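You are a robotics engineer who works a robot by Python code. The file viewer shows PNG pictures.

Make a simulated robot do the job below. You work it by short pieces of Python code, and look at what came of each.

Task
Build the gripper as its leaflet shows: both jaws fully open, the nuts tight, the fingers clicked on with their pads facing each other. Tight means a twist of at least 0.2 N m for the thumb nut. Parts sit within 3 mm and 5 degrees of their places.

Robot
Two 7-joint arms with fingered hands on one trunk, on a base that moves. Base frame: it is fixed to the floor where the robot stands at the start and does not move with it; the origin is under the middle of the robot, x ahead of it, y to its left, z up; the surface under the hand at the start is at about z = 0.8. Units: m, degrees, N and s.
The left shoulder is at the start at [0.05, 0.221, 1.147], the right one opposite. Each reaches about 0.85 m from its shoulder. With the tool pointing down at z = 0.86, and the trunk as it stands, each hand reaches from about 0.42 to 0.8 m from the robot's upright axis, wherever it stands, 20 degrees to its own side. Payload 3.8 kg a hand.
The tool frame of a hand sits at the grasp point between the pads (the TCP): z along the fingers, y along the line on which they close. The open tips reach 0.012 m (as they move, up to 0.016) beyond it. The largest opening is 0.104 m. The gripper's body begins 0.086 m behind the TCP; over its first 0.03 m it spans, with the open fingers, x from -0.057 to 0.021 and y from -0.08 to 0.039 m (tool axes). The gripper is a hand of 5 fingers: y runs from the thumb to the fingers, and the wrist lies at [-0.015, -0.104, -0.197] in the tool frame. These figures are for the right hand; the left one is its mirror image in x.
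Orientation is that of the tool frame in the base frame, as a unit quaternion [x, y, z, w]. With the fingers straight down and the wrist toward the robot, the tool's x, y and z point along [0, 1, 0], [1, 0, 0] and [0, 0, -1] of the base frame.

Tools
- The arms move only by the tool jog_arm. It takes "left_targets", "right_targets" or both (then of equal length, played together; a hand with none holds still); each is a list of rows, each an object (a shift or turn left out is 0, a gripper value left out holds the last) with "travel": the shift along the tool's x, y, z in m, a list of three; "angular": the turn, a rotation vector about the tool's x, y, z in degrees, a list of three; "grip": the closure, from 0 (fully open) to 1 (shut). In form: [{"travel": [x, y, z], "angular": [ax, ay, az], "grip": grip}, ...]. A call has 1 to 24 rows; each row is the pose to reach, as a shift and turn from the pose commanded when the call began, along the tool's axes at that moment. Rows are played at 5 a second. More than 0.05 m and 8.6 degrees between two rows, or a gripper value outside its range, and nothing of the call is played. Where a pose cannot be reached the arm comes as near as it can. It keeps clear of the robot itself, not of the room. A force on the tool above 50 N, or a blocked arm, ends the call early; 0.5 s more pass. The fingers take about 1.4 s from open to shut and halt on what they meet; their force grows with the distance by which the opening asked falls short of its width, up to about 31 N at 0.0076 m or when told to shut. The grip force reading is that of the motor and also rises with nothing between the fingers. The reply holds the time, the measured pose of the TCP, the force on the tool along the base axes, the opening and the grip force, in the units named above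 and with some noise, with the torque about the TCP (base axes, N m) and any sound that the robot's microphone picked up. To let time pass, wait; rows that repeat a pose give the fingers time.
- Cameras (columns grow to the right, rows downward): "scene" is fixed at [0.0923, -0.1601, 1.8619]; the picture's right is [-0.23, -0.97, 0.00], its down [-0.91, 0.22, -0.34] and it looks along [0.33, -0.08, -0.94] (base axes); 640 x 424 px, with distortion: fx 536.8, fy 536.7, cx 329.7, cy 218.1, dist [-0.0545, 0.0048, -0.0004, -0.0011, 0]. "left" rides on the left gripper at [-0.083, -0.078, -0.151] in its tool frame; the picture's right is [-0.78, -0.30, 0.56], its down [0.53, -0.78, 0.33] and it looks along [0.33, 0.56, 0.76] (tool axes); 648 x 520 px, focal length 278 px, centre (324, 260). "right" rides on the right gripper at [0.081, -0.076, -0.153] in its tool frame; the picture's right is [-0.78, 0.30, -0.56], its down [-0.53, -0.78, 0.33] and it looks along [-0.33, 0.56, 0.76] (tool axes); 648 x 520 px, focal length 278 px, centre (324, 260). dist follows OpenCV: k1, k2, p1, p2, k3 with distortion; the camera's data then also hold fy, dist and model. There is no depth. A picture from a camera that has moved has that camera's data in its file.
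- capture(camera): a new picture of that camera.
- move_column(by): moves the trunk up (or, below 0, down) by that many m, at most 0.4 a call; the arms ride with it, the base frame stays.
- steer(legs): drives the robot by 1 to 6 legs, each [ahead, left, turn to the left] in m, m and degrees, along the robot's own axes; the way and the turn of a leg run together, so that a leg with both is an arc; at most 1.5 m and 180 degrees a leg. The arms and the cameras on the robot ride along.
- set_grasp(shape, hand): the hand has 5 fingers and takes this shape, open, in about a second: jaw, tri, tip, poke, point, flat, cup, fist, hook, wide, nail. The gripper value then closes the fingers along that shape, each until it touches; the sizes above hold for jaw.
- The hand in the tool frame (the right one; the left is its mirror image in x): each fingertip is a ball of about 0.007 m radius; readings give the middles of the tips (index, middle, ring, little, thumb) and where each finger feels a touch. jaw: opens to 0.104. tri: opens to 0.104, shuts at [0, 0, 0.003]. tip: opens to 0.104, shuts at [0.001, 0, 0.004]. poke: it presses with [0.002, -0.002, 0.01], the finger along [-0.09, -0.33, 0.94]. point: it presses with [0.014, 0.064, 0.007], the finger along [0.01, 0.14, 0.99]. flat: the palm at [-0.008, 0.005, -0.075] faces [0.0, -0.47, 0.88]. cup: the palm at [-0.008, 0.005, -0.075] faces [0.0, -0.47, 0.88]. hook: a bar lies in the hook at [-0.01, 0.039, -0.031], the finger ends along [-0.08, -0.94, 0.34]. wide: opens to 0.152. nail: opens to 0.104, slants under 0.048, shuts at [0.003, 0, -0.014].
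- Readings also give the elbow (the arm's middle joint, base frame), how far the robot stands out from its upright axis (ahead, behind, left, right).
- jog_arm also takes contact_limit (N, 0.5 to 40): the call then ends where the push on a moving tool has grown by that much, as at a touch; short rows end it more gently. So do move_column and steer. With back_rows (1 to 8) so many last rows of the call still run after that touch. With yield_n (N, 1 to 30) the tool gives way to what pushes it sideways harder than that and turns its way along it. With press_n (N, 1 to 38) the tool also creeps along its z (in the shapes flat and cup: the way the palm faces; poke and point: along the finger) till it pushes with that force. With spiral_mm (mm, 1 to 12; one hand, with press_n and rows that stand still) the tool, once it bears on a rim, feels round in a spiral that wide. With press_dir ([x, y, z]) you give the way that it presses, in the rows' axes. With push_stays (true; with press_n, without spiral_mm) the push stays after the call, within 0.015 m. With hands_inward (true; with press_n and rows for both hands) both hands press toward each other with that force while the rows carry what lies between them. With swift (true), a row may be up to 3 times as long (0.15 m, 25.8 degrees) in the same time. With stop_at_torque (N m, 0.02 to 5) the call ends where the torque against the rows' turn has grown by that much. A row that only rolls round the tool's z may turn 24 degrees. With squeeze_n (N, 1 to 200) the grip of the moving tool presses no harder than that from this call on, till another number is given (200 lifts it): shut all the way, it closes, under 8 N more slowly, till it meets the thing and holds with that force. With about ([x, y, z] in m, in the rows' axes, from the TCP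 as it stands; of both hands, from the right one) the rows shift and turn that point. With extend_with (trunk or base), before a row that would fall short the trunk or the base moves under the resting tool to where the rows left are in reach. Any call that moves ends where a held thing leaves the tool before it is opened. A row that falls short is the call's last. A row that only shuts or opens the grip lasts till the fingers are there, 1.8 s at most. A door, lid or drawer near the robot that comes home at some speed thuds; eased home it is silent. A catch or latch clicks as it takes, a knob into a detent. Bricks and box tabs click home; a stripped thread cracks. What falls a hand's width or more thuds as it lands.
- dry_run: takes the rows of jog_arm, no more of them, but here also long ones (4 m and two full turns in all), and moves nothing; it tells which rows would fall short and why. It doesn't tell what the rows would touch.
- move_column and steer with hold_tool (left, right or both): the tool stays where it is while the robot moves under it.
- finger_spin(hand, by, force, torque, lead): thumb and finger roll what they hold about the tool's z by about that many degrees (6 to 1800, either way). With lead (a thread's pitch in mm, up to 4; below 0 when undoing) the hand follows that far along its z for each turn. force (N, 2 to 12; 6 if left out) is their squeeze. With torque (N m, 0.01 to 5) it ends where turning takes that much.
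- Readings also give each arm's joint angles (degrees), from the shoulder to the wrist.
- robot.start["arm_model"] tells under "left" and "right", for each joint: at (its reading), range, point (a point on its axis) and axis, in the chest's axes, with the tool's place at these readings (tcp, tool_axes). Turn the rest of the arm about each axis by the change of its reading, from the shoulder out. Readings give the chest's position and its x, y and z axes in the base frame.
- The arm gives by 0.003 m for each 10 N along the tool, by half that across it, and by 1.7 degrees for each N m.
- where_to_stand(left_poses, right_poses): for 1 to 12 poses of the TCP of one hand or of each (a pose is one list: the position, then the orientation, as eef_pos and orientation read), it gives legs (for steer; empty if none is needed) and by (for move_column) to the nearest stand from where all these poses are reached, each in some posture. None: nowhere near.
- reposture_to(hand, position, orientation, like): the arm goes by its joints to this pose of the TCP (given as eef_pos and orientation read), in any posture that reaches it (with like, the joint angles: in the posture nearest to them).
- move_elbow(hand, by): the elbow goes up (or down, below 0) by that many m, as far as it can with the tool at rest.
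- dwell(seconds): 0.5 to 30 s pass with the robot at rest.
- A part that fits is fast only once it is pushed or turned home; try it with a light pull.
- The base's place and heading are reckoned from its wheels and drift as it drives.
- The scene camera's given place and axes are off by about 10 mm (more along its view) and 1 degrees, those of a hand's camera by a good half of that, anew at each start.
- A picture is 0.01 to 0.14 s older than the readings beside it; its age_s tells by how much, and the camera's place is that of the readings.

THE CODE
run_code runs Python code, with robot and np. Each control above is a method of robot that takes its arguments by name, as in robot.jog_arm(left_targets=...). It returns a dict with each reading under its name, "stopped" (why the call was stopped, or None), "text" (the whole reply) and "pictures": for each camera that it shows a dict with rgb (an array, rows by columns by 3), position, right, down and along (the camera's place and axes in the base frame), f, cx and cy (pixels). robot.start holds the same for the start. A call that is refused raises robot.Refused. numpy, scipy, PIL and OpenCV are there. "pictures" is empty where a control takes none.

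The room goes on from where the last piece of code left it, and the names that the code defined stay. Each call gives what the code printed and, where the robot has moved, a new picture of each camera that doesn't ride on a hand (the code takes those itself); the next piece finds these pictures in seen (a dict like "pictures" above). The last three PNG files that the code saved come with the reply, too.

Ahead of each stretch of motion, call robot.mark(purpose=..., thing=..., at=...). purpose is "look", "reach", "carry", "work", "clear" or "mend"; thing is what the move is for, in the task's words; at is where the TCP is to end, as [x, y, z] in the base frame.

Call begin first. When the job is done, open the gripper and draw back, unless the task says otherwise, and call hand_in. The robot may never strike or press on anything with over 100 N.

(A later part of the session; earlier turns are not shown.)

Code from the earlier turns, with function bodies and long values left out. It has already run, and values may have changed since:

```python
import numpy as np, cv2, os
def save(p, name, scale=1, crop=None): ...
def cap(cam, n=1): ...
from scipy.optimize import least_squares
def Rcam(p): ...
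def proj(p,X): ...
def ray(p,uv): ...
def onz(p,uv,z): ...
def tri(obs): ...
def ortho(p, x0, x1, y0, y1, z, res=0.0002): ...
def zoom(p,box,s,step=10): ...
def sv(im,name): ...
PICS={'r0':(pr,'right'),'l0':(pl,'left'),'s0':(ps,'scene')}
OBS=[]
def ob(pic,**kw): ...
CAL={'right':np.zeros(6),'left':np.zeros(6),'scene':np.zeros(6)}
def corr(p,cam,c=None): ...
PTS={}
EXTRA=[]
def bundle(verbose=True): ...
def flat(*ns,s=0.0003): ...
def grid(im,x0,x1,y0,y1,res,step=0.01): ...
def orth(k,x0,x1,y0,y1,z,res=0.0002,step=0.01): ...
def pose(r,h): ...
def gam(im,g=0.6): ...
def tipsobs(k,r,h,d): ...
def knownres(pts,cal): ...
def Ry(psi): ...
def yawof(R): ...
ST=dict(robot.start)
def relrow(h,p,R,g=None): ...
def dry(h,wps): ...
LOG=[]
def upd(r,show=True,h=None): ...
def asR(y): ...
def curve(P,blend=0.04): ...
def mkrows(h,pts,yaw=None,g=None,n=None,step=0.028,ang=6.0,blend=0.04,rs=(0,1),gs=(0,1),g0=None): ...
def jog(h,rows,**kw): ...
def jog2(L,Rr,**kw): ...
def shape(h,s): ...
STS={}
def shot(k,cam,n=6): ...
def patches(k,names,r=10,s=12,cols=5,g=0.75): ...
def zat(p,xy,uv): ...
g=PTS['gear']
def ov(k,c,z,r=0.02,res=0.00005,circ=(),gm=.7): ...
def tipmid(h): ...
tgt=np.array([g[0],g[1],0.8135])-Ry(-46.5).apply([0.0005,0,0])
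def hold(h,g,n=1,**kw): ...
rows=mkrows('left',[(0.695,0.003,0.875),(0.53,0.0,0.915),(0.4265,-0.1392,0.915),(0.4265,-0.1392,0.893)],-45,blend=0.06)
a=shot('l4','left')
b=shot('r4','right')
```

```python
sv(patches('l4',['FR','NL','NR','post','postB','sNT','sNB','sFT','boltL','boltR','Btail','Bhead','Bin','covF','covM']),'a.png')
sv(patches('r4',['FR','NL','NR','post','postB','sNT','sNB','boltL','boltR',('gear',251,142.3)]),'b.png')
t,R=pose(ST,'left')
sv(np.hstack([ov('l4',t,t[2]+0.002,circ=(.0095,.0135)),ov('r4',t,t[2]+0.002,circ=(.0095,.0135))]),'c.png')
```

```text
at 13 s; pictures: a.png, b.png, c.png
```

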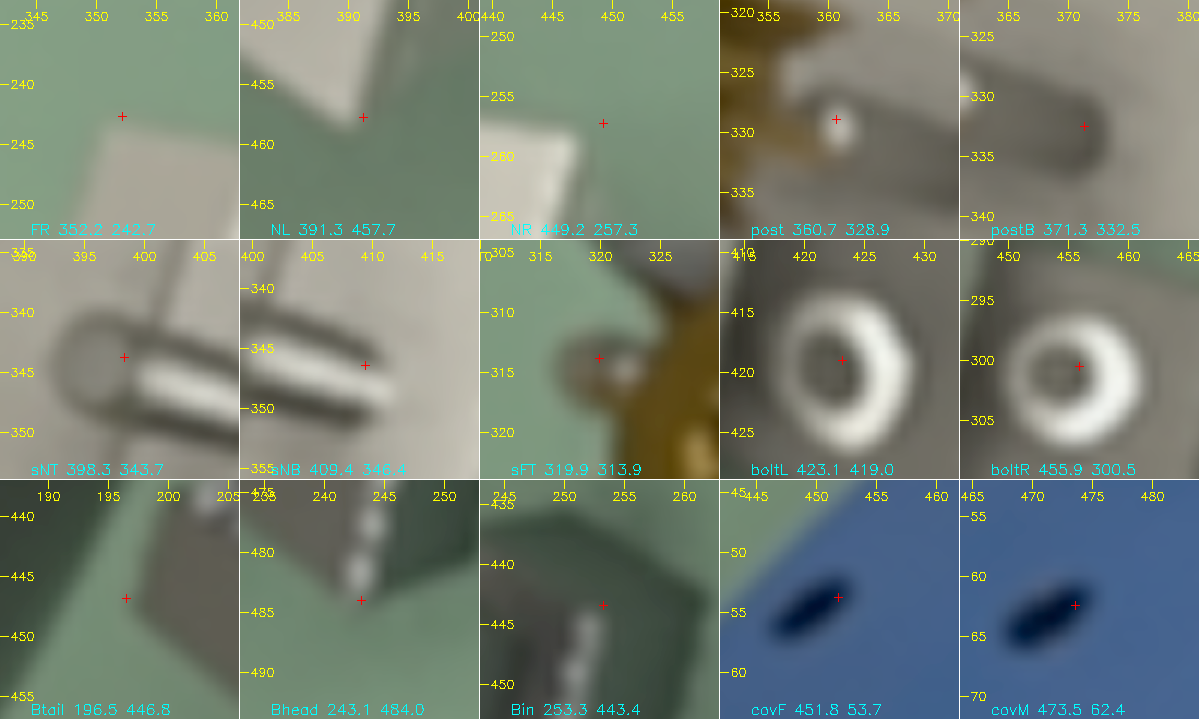

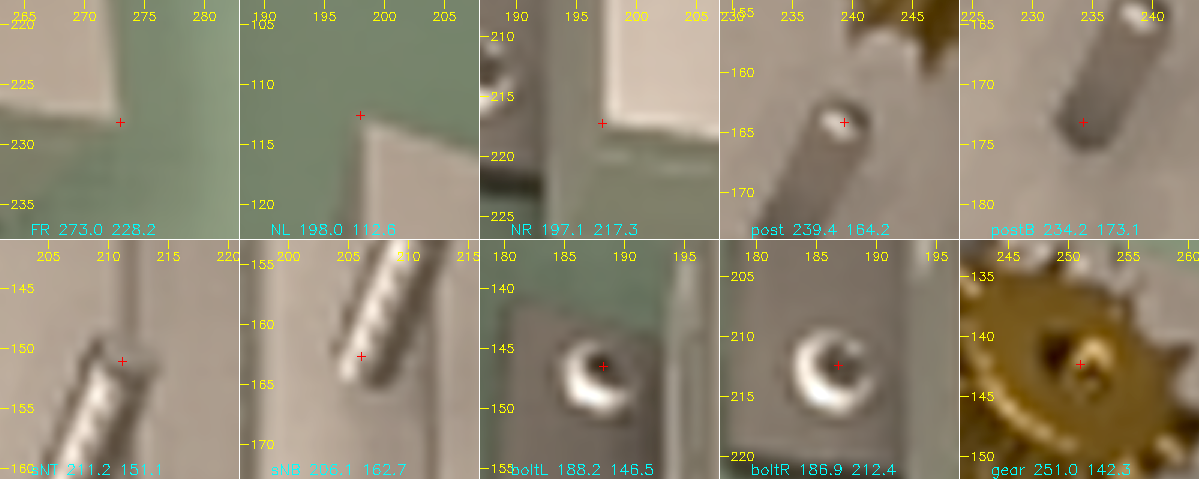

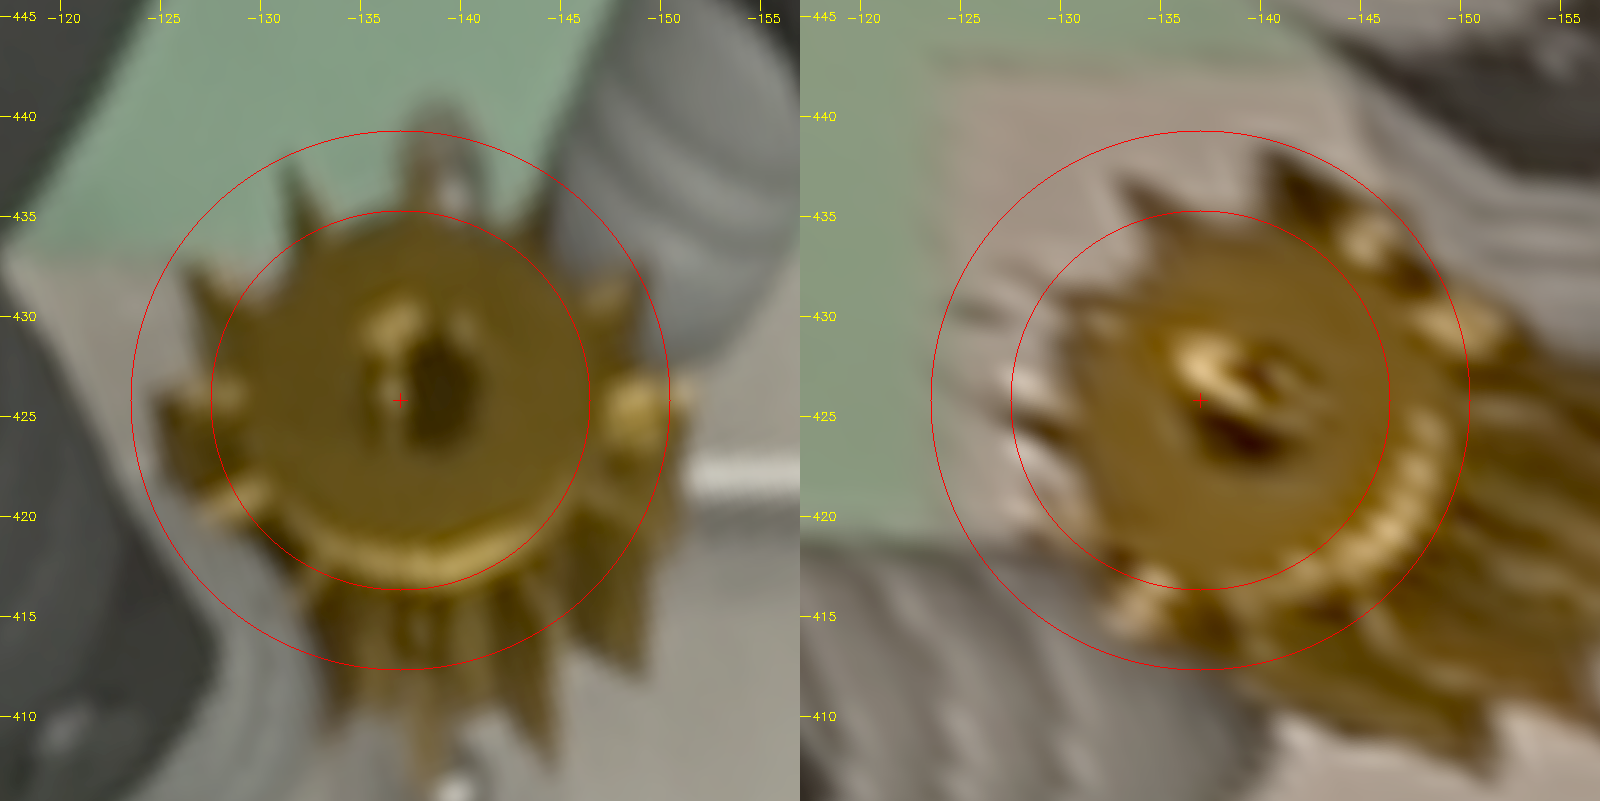

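```python
t,R=pose(ST,'left')
uvl=proj(corr(*PICS['l4']),[.4263,-.1382,t[2]+.002])[0]; uvr=proj(corr(*PICS['r4']),[.4255,-.1398,t[2]+.002])[0]
ob('l4',FR=(350.6,243.3),NL=(390.3,459.0),NR=(447.3,258.3),postB=(369.6,333.3),sNT=(396.2,344.3),sNB=(407.6,347.6),sFT=(319.2,314.7),boltL=(421.8,419.6),boltR=(454.2,301.2),Btail=(196.4,448,.8),Bhead=(242.7,484.6,.8),covF=(449.4,54.8),covM=(471.3,63.4),g4=tuple(uvl))
ob('r4',FR=(272.7,228.0),NL=(198.2,112.8),NR=(197.2,217.2),post=(239.1,164.2),postB=(234.4,173.3),sNT=(211.2,151.1),sNB=(206.5,163.0),boltL=(188.5,146.5),boltR=(187,212.5),g4=tuple(uvr))
DP={}
def C(k):
    p,c=PICS[k]; return corr(p,c,CAL[c]+DP.get(k,0))
def orth(k,x0,x1,y0,y1,z,res=0.0002,step=0.01):
    p=C(k) if isinstance(k,str) else k
    return grid(ortho(p,x0,x1,y0,y1,z,res),x0,x1,y0,y1,res,step)
SDP=np.array([.0004,.0004,.0004,.001,.001,.001])
def bundle(verbose=True,show=None):
    names=sorted({o[1] for o in OBS}); cams=['right','left','scene']
    pk=sorted({o[0] for o in OBS if PICS[o[0]][1]!='scene'})
    for n in names:
        if n not in PTS:
            oo=[(C(o[0]),o[2]) for o in OBS if o[1]==n]
            PTS[n]=tri(oo)[0] if len(oo)>1 else onz(oo[0][0],oo[0][1],0.81)
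    x0=np.r_[np.concatenate([CAL[c] for c in cams]),np.concatenate([PTS[n] for n in names]),np.concatenate([DP.get(k,np.zeros(6)) for k in pk])]
    o2=18+3*len(names)
    def un(x): return {c:x[6*i:6*i+6] for i,c in enumerate(cams)},{n:x[18+3*i:21+3*i] for i,n in enumerate(names)},{k:x[o2+6*i:o2+6*i+6] for i,k in enumerate(pk)}
    bypic={}
    for o in OBS: bypic.setdefault(o[0],[]).append(o)
    def res(x):
        cal,pts,dp=un(x); r=[]
        for k,oo in bypic.items():
            p,c=PICS[k]; q=corr(p,c,cal[c]+dp.get(k,0))
            r.append(((proj(q,np.array([pts[o[1]] for o in oo]))-np.array([o[2] for o in oo]))/np.array([o[3] for o in oo])[:,None]).ravel())
        for c in cams:
            s=np.array([.007,.007,.014,.014,.014,.014]) if c=='scene' else np.array([.006,.006,.009,.009,.009,.009])
            r.append(cal[c]/s)
        for k in pk: r.append(dp[k]/SDP)
        for f in EXTRA: r.append(np.atleast_1d(f(pts,cal)))
        return np.concatenate(r)
    s=least_squares(res,x0,x_scale=0.001,loss='soft_l1',f_scale=2,max_nfev=15)
    cal,pts,dp=un(s.x); CAL.update(cal); PTS.update(pts); DP.update(dp)
    cov=np.linalg.pinv(s.jac.T@s.jac); sd=np.sqrt(np.diag(cov))
    if verbose:
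        for i,c in enumerate(cams): print(c,CAL[c][:3]*1000,np.degrees(CAL[c][3:]),'sd',(sd[6*i:6*i+3]*1000).round(1),np.degrees(sd[6*i+3:6*i+6]).round(2))
        for i,n in enumerate(names):
            if show is None or n in show: print(n,PTS[n],(sd[18+3*i:21+3*i]*1000).round(1))
        for o in OBS:
            e=proj(C(o[0]),PTS[o[1]])[0]-o[2]
            if np.linalg.norm(e)>2*o[3]: print('res',o[0],o[1],e)
        print('cost',s.cost)
def vert(a,b,s=0.00015): return lambda pts,cal:(pts[a][:2]-pts[b][:2])/s
EXTRA+= [vert('post','postB'),vert('sNT','sNB'),vert('sFT','sFB'),flat('FL','sNB','sFB',s=.0005),flat('sNT','sFT'),
  lambda p,c:((p['sNT']+p['sFT'])/2-p['post'])[:2]/.0002, lambda p,c:((p['FL']+p['FR']+p['NL']+p['NR'])/4-p['post'])[:2]/.0002]
bundle(); print(DP)
print('gear-post',PTS['g4']-PTS['post'],'gear-tcp',PTS['g4']-t)
```

```text
right [-0.0574  1.3512  2.3993] [-0.2204  0.126   0.213 ] sd [0.7 0.7 1.2] [0.11 0.13 0.09]
left [-9.67   -4.7782 10.1153] [ 0.3628 -0.1829 -0.0648] sd [0.6 0.7 1.1] [0.16 0.15 0.1 ]
scene [ 0.5143 -1.4319 -2.2527] [ 1.0324 -0.5639  0.9141] sd [4.4 5.3 2.9] [0.28 0.23 0.11]
Ahead [0.6305 0.1661 0.8136] [1.1 0.8 1.3]
Atail [0.5947 0.0911 0.8138] [0.9 0.6 1.3]
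Bhead [0.5183 0.0385 0.8135] [0.8 0.5 1.3]
Bin [0.5237 0.0039 0.8136] [0.8 0.5 1.3]
Btail [0.601  0.0511 0.8137] [0.9 0.5 1.3]
FL [ 0.4686 -0.0706  0.8466] [0.7 0.6 0.9]
FR [ 0.469  -0.2076  0.8466] [0.6 0.5 0.9]
NL [ 0.385  -0.0704  0.8465] [0.6 0.6 0.9]
NR [ 0.385  -0.208   0.8466] [0.6 0.5 0.9]
boltL [ 0.3811 -0.0933  0.8114] [0.6 0.6 1.1]
boltR [ 0.3811 -0.185   0.8113] [0.6 0.5 1.1]
covF [ 0.4481 -0.443   0.8191] [0.8 0.9 1.3]
covM [ 0.4221 -0.4227  0.8191] [0.8 0.9 1.3]
g4 [ 0.4261 -0.139   0.8974] [0.8 0.5 1.1]
gear [ 0.6993 -0.0012  0.8153] [1.3 0.5 1.8]
nutF [0.6822 0.1115 0.8135] [1.1 0.7 1.3]
nutN [0.4728 0.0696 0.8135] [0.7 0.6 1.3]
post [ 0.4269 -0.1391  0.8596] [0.6 0.4 1. ]
postB [ 0.4269 -0.139   0.8416] [0.6 0.5 1. ]
sFB [ 0.4599 -0.1389  0.8467] [0.6 0.5 1. ]
sFT [ 0.4598 -0.1389  0.8684] [0.6 0.5 0.9]
sNB [ 0.394  -0.1391  0.8469] [0.6 0.5 1. ]
sNT [ 0.394  -0.1391  0.8684] [0.6 0.5 0.9]
res l0 Bhead [ 0.6256 -1.1644]
res r0 sNB [ 0.0685 -1.0211]
cost 33.28700445946592
{'l0': array([-0.0001, -0.0002, -0.0001,  0.0002, -0.    , -0.0005]), 'l1': array([-0.0002,  0.0001,  0.0002, -0.0001, -0.0003,  0.0001]), 'l2': array([ 0.0002,  0.0001, -0.0001, -0.0003,  0.0001, -0.0003]), 'l4': array([ 0.0003, -0.0002, -0.    ,  0.0004,  0.0006,  0.0005]), 'r0': array([-0.0003,  0.0001,  0.0001, -0.0005, -0.0002,  0.0003]), 'r1': array([ 0.0002, -0.    , -0.    ,  0.0003,  0.0002, -0.0004]), 'r4': array([ 0.0001, -0.0001, -0.0001,  0.0002,  0.0001,  0.    ])}
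gear-post [-0.0008  0.      0.0378] gear-tcp [ 0.0003 -0.002   0.0016]
at 13 s; pictures: none, as the robot has not moved
```

```python
def gray(p): return cv2.cvtColor(p['rgb'],cv2.COLOR_RGB2GRAY).astype(np.float32)
def match(k,ref,X,r=7,s=4):
    p=C(k); q=C(ref); uv=proj(p,X)[0]
    if not(r+s<uv[0]<647-r-s and r+s<uv[1]<519-r-s): return None
    up=4; ax=np.arange(-r*up,r*up+1)/up; U,V=np.meshgrid(ax+uv[0],ax+uv[1])
    W=onz(p,np.c_[U.ravel(),V.ravel()],X[2]); m=proj(q,W).reshape(U.shape+(2,)).astype(np.float32)
    if m.min()<0 or m[...,0].max()>647 or m[...,1].max()>519: return None
    T=cv2.remap(gray(q),m[...,0],m[...,1],cv2.INTER_CUBIC)
    ax=np.arange(-(r+s)*up,(r+s)*up+1)/up; U,V=np.meshgrid(ax+uv[0],ax+uv[1])
    I=cv2.remap(gray(p),U.astype(np.float32),V.astype(np.float32),cv2.INTER_CUBIC)
    M=cv2.matchTemplate(I,T,cv2.TM_CCOEFF_NORMED); j,i=np.unravel_index(M.argmax(),M.shape)
    if i in(0,M.shape[1]-1) or j in(0,M.shape[0]-1): return None
    f=lambda a,b,c:(a-c)/(2*(a-2*b+c))
    d=np.array([i+f(*M[j,i-1:i+2]),j+f(*M[j-1:j+2,i])])/up-s
    return uv+d,M.max(),d
def fitpose(k,oo,verbose=True):
    p,c=PICS[k]
    def res(x): 
        q=corr(p,c,CAL[c]+x); return np.r_[np.concatenate([(proj(q,X)[0]-uv)/s for X,uv,s in oo]),x/(SDP*1.5)]
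    s=least_squares(res,np.zeros(6),x_scale=.001,loss='soft_l1'); DP[k]=s.x
    if verbose: print(k,'dp',s.x[:3]*1000,np.degrees(s.x[3:]).round(2),'res',(s.fun[:-6]*oo[0][2]).round(1))
    return C(k)
def track(k,ref,names,thr=0.93):
    oo=[]; used=[]
    for n in names:
        m=match(k,ref,PTS[n])
        if m and m[1]>thr: oo.append((PTS[n],m[0],0.25)); used.append((n,round(float(m[1]),3)))
    print(used); return fitpose(k,oo) if oo else C(k)
def rel(h,d,R=None,n=None,g=None,**kw):
    t,_=pose(ST,h); return jog(h,mkrows(h,[t+np.array(d)],R,g=g,n=n),**kw)
rel('left',[0.0008,0,-0.021],-45,n=4)
shot('l5','left'); shot('r5','right')
BODY=['FL','FR','NL','NR','boltL','boltR','sNB','sFB']
a=track('l5','l4',BODY); b=track('r5','r4',BODY)
m=match('r5','r4',PTS['g4']+[.0008,0,-.021]) 
t,R=pose(ST,'left')
uvl=[o[2] for o in OBS if o[0]=='l4' and o[1]=='g4'][0]
gl=onz(a,uvl,t[2]+.0016); print(gl-PTS['post'])
c=[PTS['post'][0],PTS['post'][1]]
sv(np.hstack([ov('l5',c,t[2]+0.0016,circ=(.0035,.0095,.0135)),ov('r5',c,t[2]+0.0016,circ=(.0035,.0095,.0135))]),'c.png')
sv(gam(zoom(b,(200,120,290,200),10),.8),'b.png')
```

```text
left t 14.3 [ 0.4275 -0.1375  0.8746] yaw -44.82 tilt [ 0.49 -0.29] F [0.5, -0.1, -0.3] T [0.01, -0.01, -0.02] w 0.0232 gf 7.9
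  stopped: None {'left_touch': [[-0.0004, 0.0151, 0.0045], None, None, None, [0.0001, -0.0123, 0.0027]], "left joints allow a turn about the tool's z of": [140.0, -60.0]}
[('FR', 0.995), ('NL', 0.997), ('NR', 0.995), ('boltL', 0.989), ('boltR', 0.992), ('sNB', 0.984)]
l5 dp [-0.4148 -0.9869 -0.5196] [0.03 0.   0.03] res [ 0.1  0.  -0.1  0.1  0.  -0.1 -0.   0.   0.  -0.   0.  -0. ]
[('FR', 0.997), ('NL', 0.997), ('NR', 0.998), ('boltL', 0.993), ('boltR', 0.989), ('sNB', 0.987)]
r5 dp [-0.558  -0.5972 -0.0615] [ 0.03 -0.05  0.01] res [-0.1 -0.   0.   0.1 -0.  -0.  -0.   0.1 -0.  -0.   0.  -0.2]
[0.0024 0.0002 0.0166]
at 14 s; pictures: scene, c.png, b.png
```

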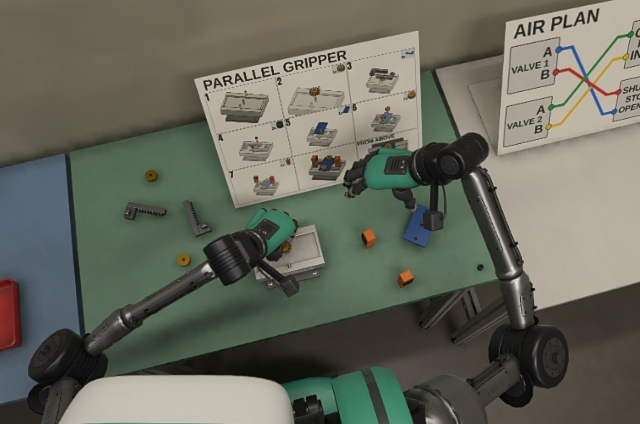

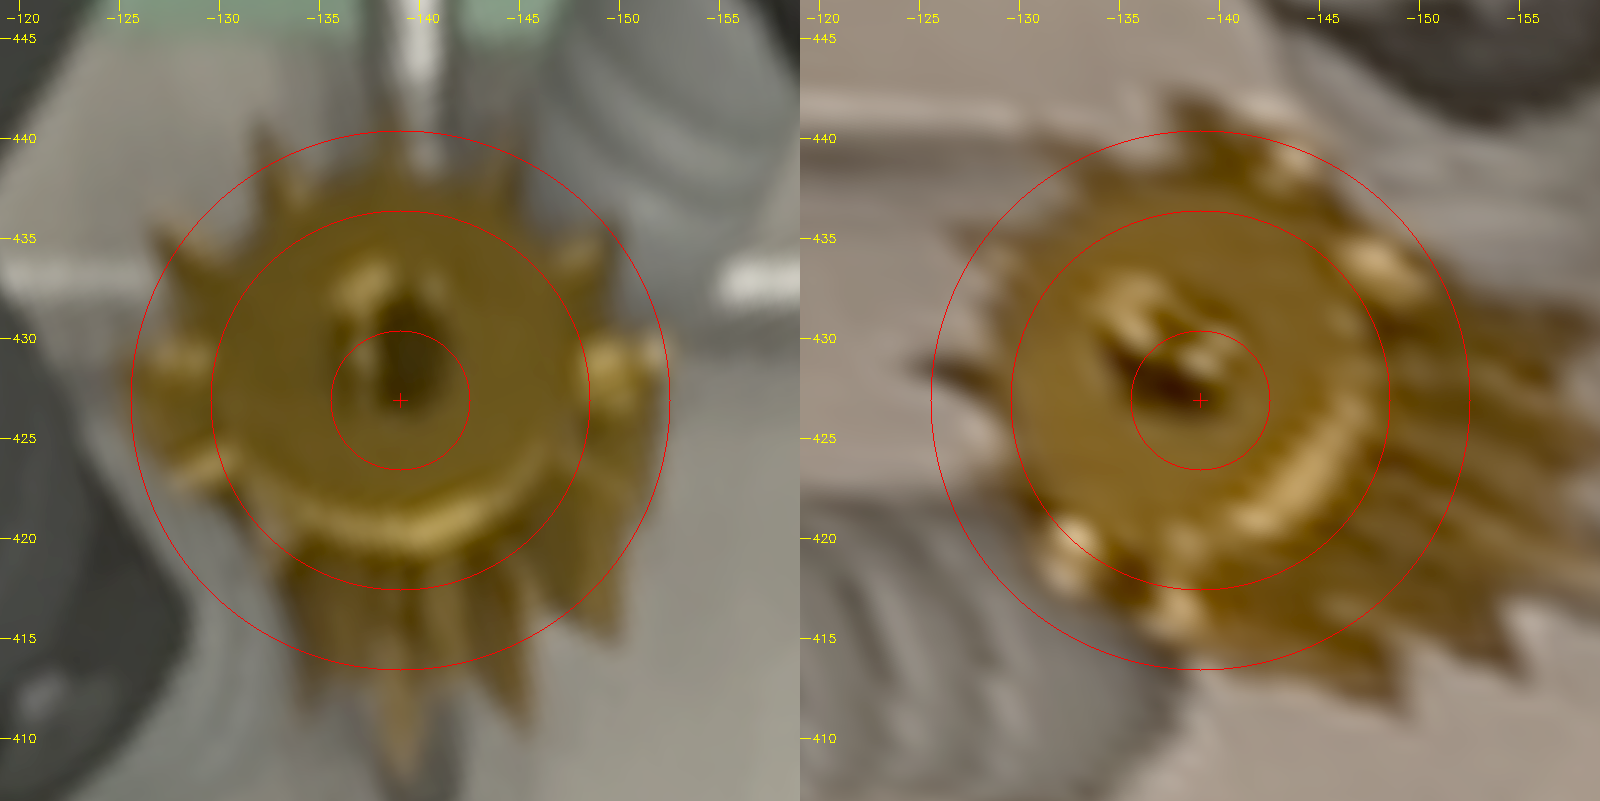

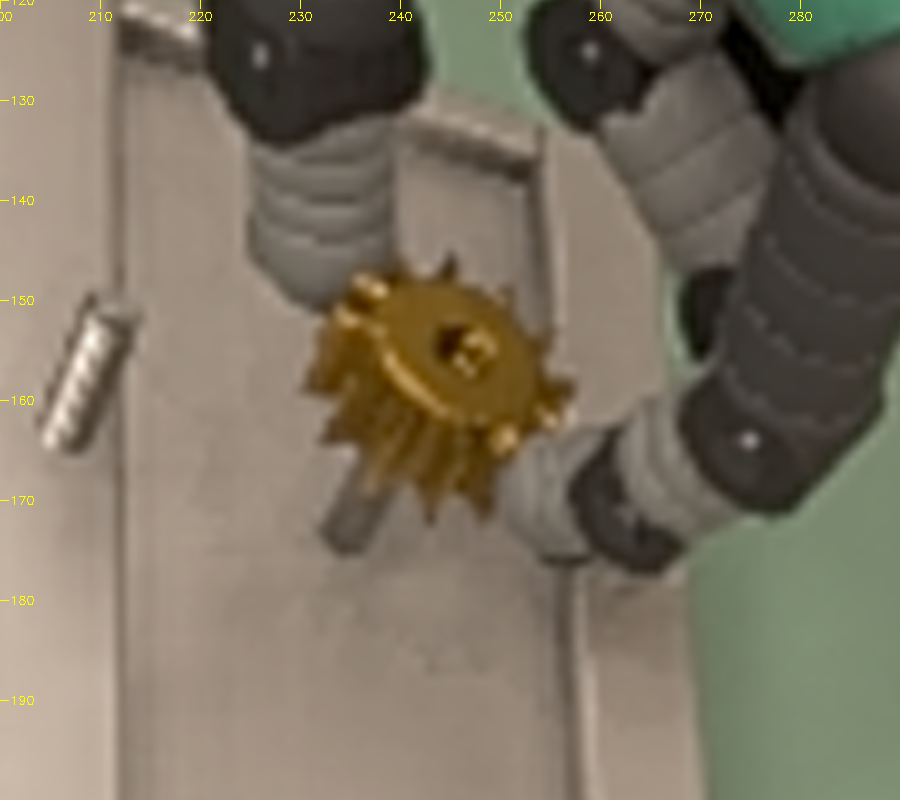

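```python
def tocam(k,X): p=C(k); return (np.array(X)-p['position'])@Rcam(p)
def fromcam(k,x): p=C(k); return p['position']+np.array(x)@Rcam(p).T
gc=tocam('l4',PTS['g4']); g5=fromcam('l5',gc); print(g5-PTS['post'])
print(tri([(C('l5'),uvl),(C('r5'),proj(C('r5'),[.4293,-.137,t[2]+.0016])[0])])[0]-PTS['post'])
d=PTS['post']-g5
def steps(h,ds,g=None,**kw):
    t,Rc=pose(ST,h); rows=[{'travel':Rc.inv().apply(np.array(x,float)).tolist()} for x in ds]
    if g is not None:
        for r_,gg in zip(rows,g if hasattr(g,'__len__') else [g]*len(rows)): r_['grip']=float(gg)
    return jog(h,rows,**kw)
dx,dy=-0.0013,-0.0001
steps('left',[(dx,dy,-0.001)]+[(dx,dy,-z) for z in np.arange(0.003,0.0245,0.003)],contact_limit=4)
shot('l6','left'); shot('r6','right'); a=track('l6','l5',BODY); b=track('r6','r4',BODY)
print(fromcam('l6',gc)-PTS['post'])
sv(gam(zoom(b,(200,120,290,200),10),.8),'b.png')
```

```text
[0.0019 0.0002 0.0174]
[0.0014 0.0002 0.0184]
left t 16.5 [ 0.4258 -0.1376  0.8521] yaw -44.82 tilt [ 0.54 -0.4 ] F [0.1, -0.1, 3.4] T [0.04, 0.02, 0.02] w 0.0233 gf 7.9
  stopped: None {'left_touch': [[0.0009, 0.0141, 0.0051], None, None, None, [-0.0004, -0.0133, 0.0028]], "left joints allow a turn about the tool's z of": [130.0, -70.0]}
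[('FR', 0.99), ('NL', 0.995), ('NR', 0.994), ('boltL', 0.988), ('boltR', 0.994), ('sNB', 0.976)]
l6 dp [-0.5524  0.1204 -0.4002] [-0.   -0.03  0.04] res [ 0.2 -0.1  0.   0.1 -0.   0.  -0.1 -0.  -0.1 -0.1 -0.   0. ]
[('FR', 0.996), ('NL', 0.984), ('NR', 0.994), ('boltL', 0.971), ('boltR', 0.981), ('sNB', 0.958)]
r6 dp [-0.4529 -0.5908 -0.104 ] [ 0.05 -0.05  0.01] res [-0.1  0.  -0.   0.   0.  -0.  -0.   0.1  0.  -0.   0.  -0.2]
[ 0.0005 -0.0002 -0.0057]
at 17 s; pictures: scene, b.png
```

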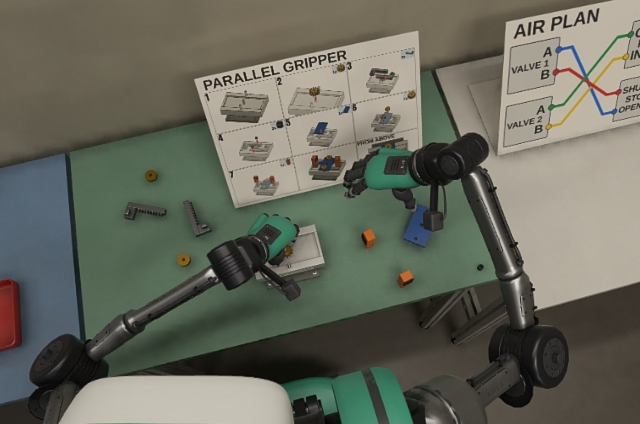

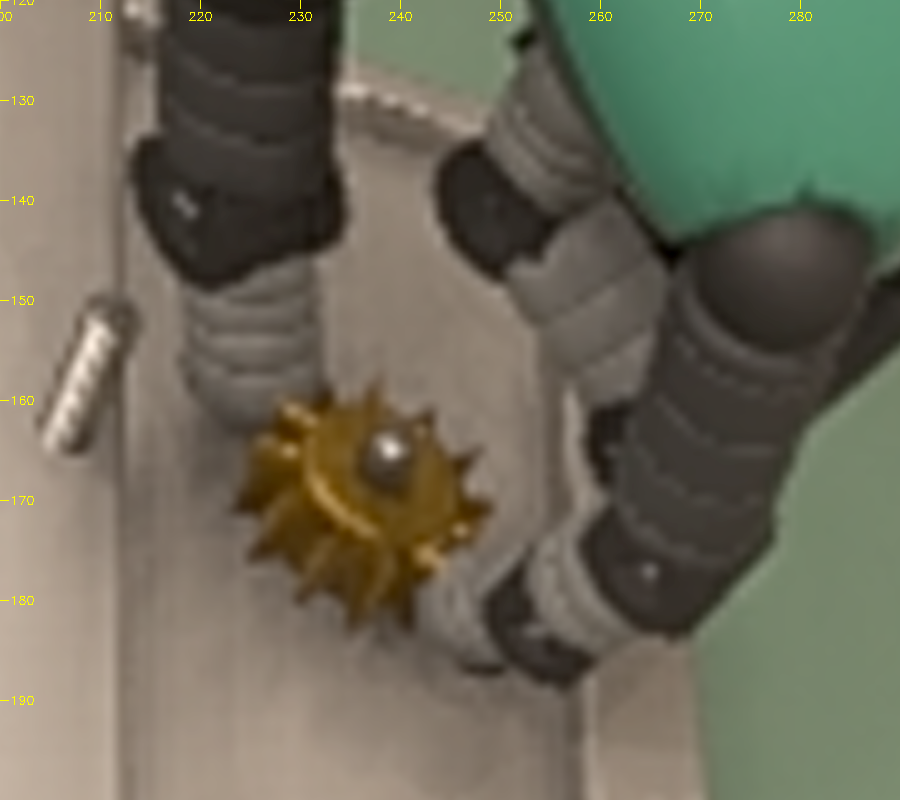

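```python
sv(orth('l4',.378,.476,-.215,-.063,.8466,0.0001,0.005),'a.png')
sv(orth('r0',.378,.476,-.215,-.063,.8466,0.0001,0.005),'b.png')
c=PTS['post']
def spokes(im,r=400,ph=0):
    for k in range(12):
        a=np.radians(ph+30*k); cv2.line(im,(int(r-200*np.sin(a)),int(r-200*np.cos(a))),(int(r-330*np.sin(a)),int(r-330*np.cos(a))),(0,255,255),1)
    return im
sv(np.hstack([spokes(ov('l6',c,0.8545,circ=(.0095,.0135))),spokes(ov('l6',c,0.8415,circ=(.0135,)))]),'c.png')
```

```text
at 17 s; pictures: a.png, b.png, c.png
```

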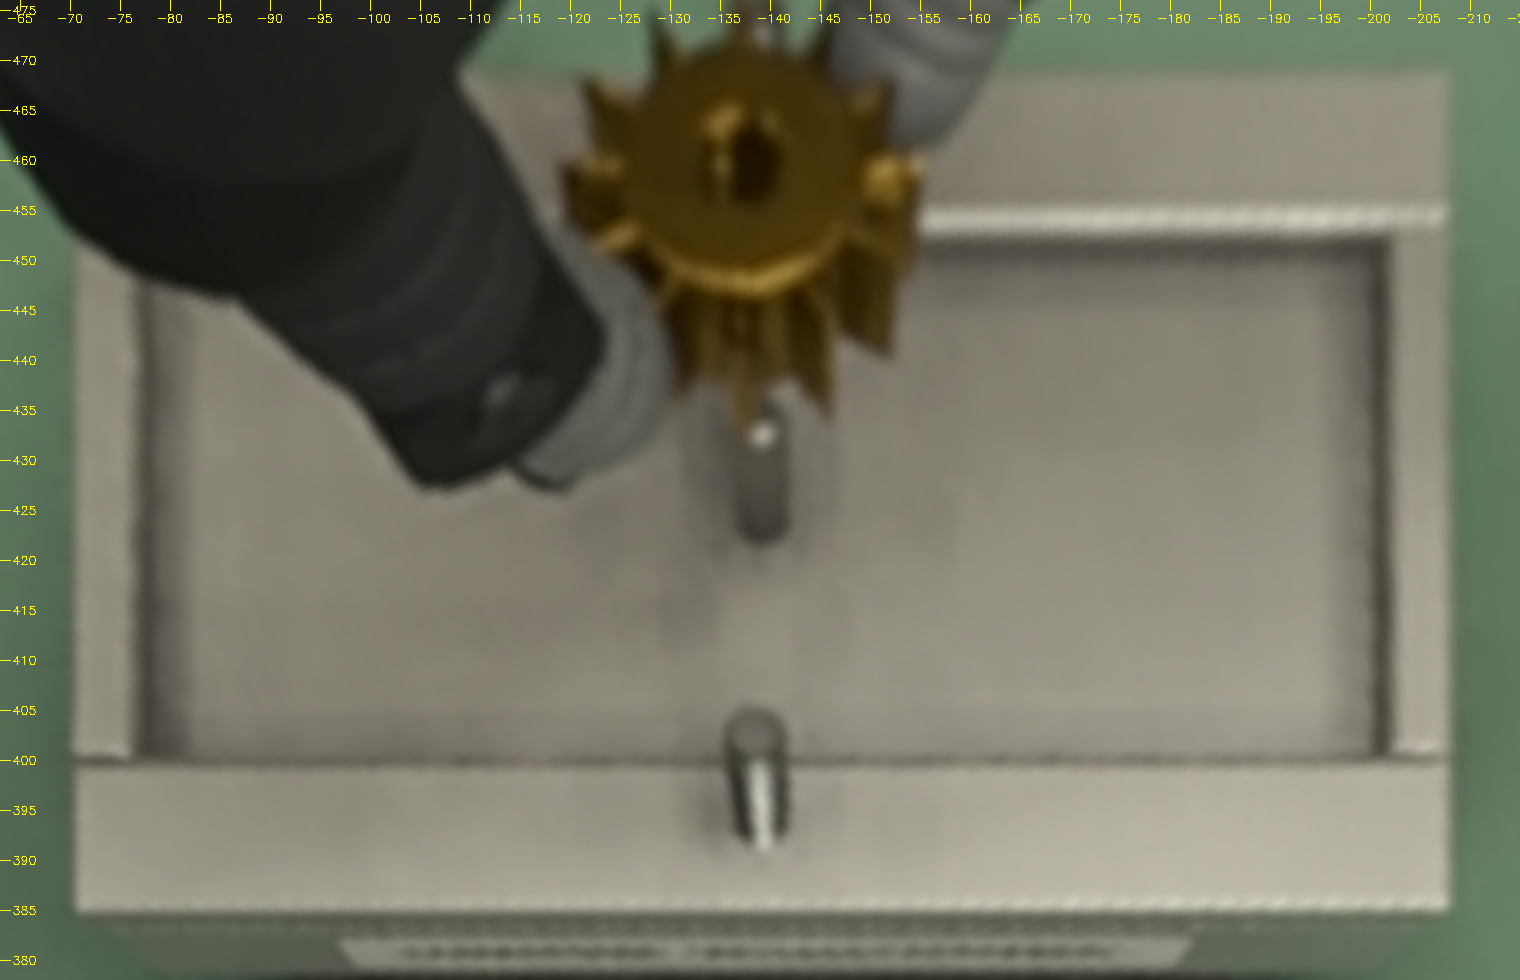

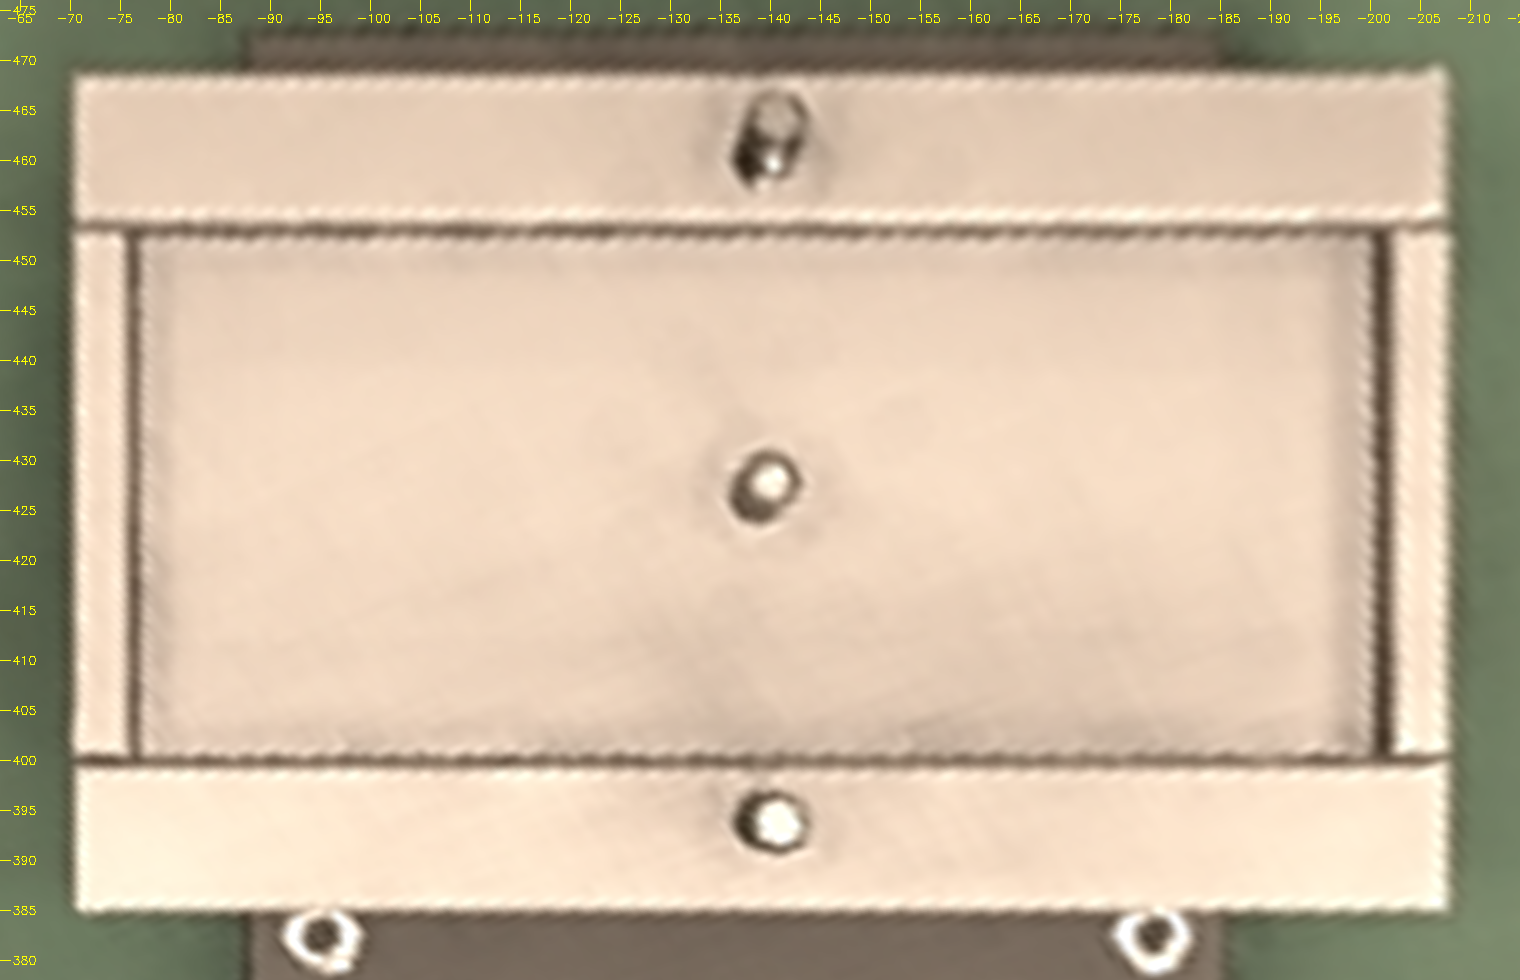

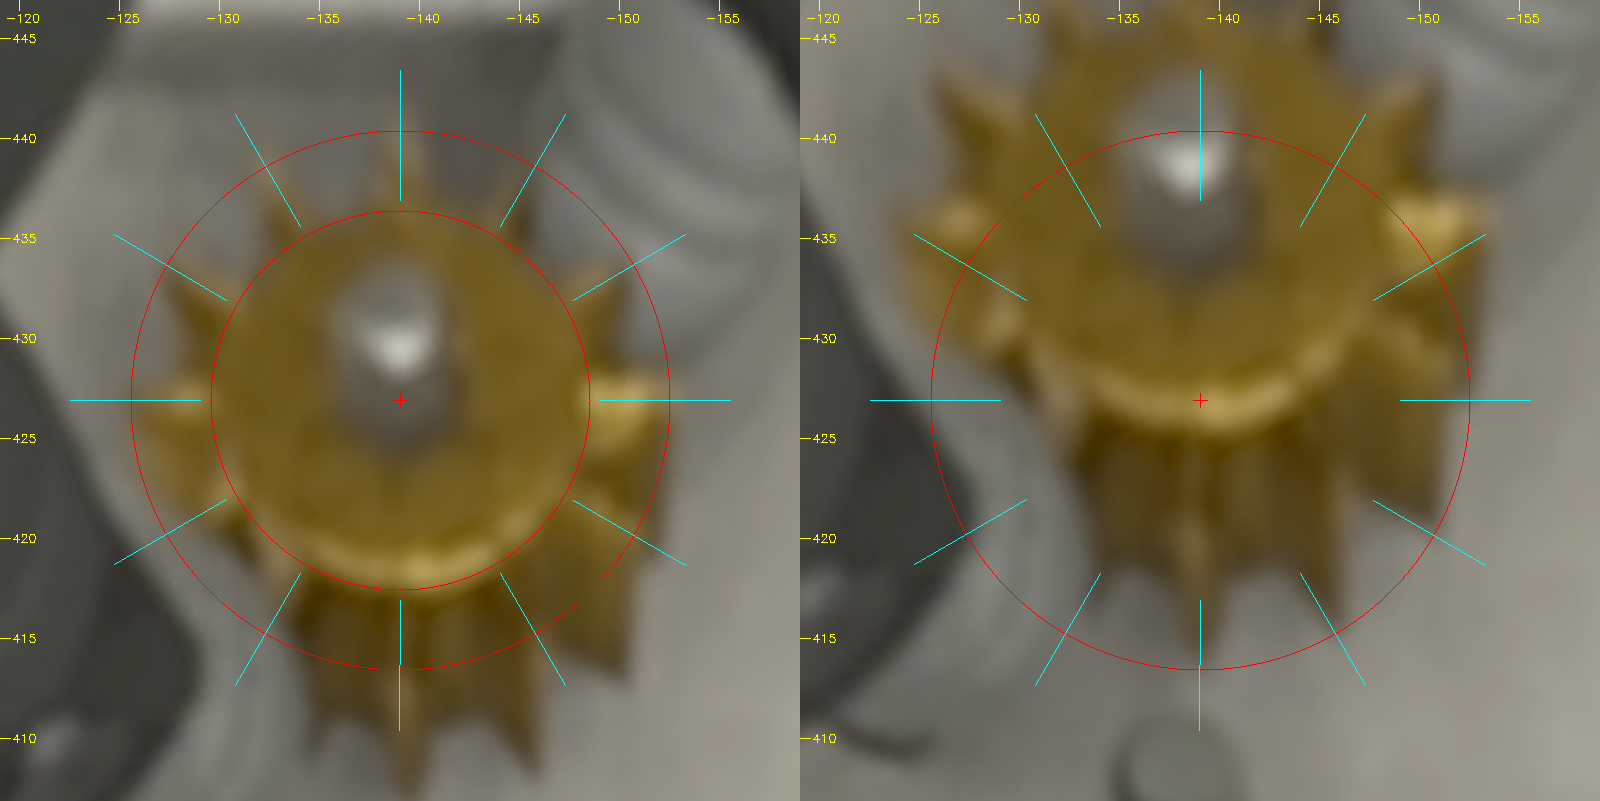

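```python
robot.mark(purpose='clear',thing='gear',at=[0.426,-0.138,0.89])
steps('left',[(0,0,0.0005),(0,0,0.0008)],g=[0.70,0.68])
def rackframe(H,T):
    u=np.r_[(T-H)[:2],0]; u/=np.linalg.norm(u); v=np.array([u[1],-u[0],0]); return u,v
uA,vA=rackframe(PTS['Ahead'],PTS['Atail'])
PA=PTS['Ahead']+0.0305*uA+0.0073*vA; yA=np.degrees(np.arctan2(-vA[1],-vA[0])); print(PA,yA)
robot.mark(purpose='reach',thing='first jaw rack',at=[PA[0],PA[1],0.814])
t,_=pose(ST,'left')
rows=mkrows('left',[t+[0,0,0.05],(PA[0],PA[1],0.885),(PA[0],PA[1],0.842)],yA,g=0.71,blend=0.035,rs=(0.15,0.9),gs=(0.2,0.6))
jog('left',rows)
a=shot('l7','left'); shot('r7','right'); b=track('r7','r4',BODY)
print(np.array(ST['left_fingertips'])[[0,4]])
sv(gam(zoom(a,(270,230,470,420),6),.8),'a.png')
sv(gam(zoom(b,(200,120,290,200),10),.8),'b.png')
sv(ov('l7',PA,0.8135,r=0.06,res=0.0001),'c.png')
```

```text
left t 18.9 [ 0.4254 -0.1377  0.8518] yaw -44.82 tilt [ 0.49 -0.29] F [0.1, -0.7, 1.5] T [0.0, 0.05, 0.01] w 0.0283 gf 0.8
  stopped: None {'left_touch': [[-0.0022, 0.0145, 0.0031], None, None, None, [-0.0024, -0.02, 0.0084]], "left joints allow a turn about the tool's z of": [130.0, -70.0]}
[0.6108 0.1417 0.8136] -25.538303319694013
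left t 22.6 [0.6107 0.1427 0.8419] yaw -25.32 tilt [-0.22  0.13] F [0.2, -0.1, 0.4] T [0.02, 0.0, -0.02] w 0.0306 gf 0.0
  stopped: None {"left joints allow a turn about the tool's z of": [80.0, -130.0]}
[('FR', 0.992), ('NL', 0.992), ('NR', 0.994), ('boltL', 0.974), ('boltR', 0.977), ('sNB', 0.95)]
r7 dp [-0.5406 -0.5306  0.0118] [ 0.04 -0.05  0.  ] res [-0.1 -0.1 -0.   0.  -0.  -0.   0.   0.1  0.  -0.1  0.  -0. ]
[[-0.0002  0.0219  0.0037]
 [-0.0009 -0.0234  0.0029]]
at 23 s; pictures: scene, a.png, b.png, c.png
```

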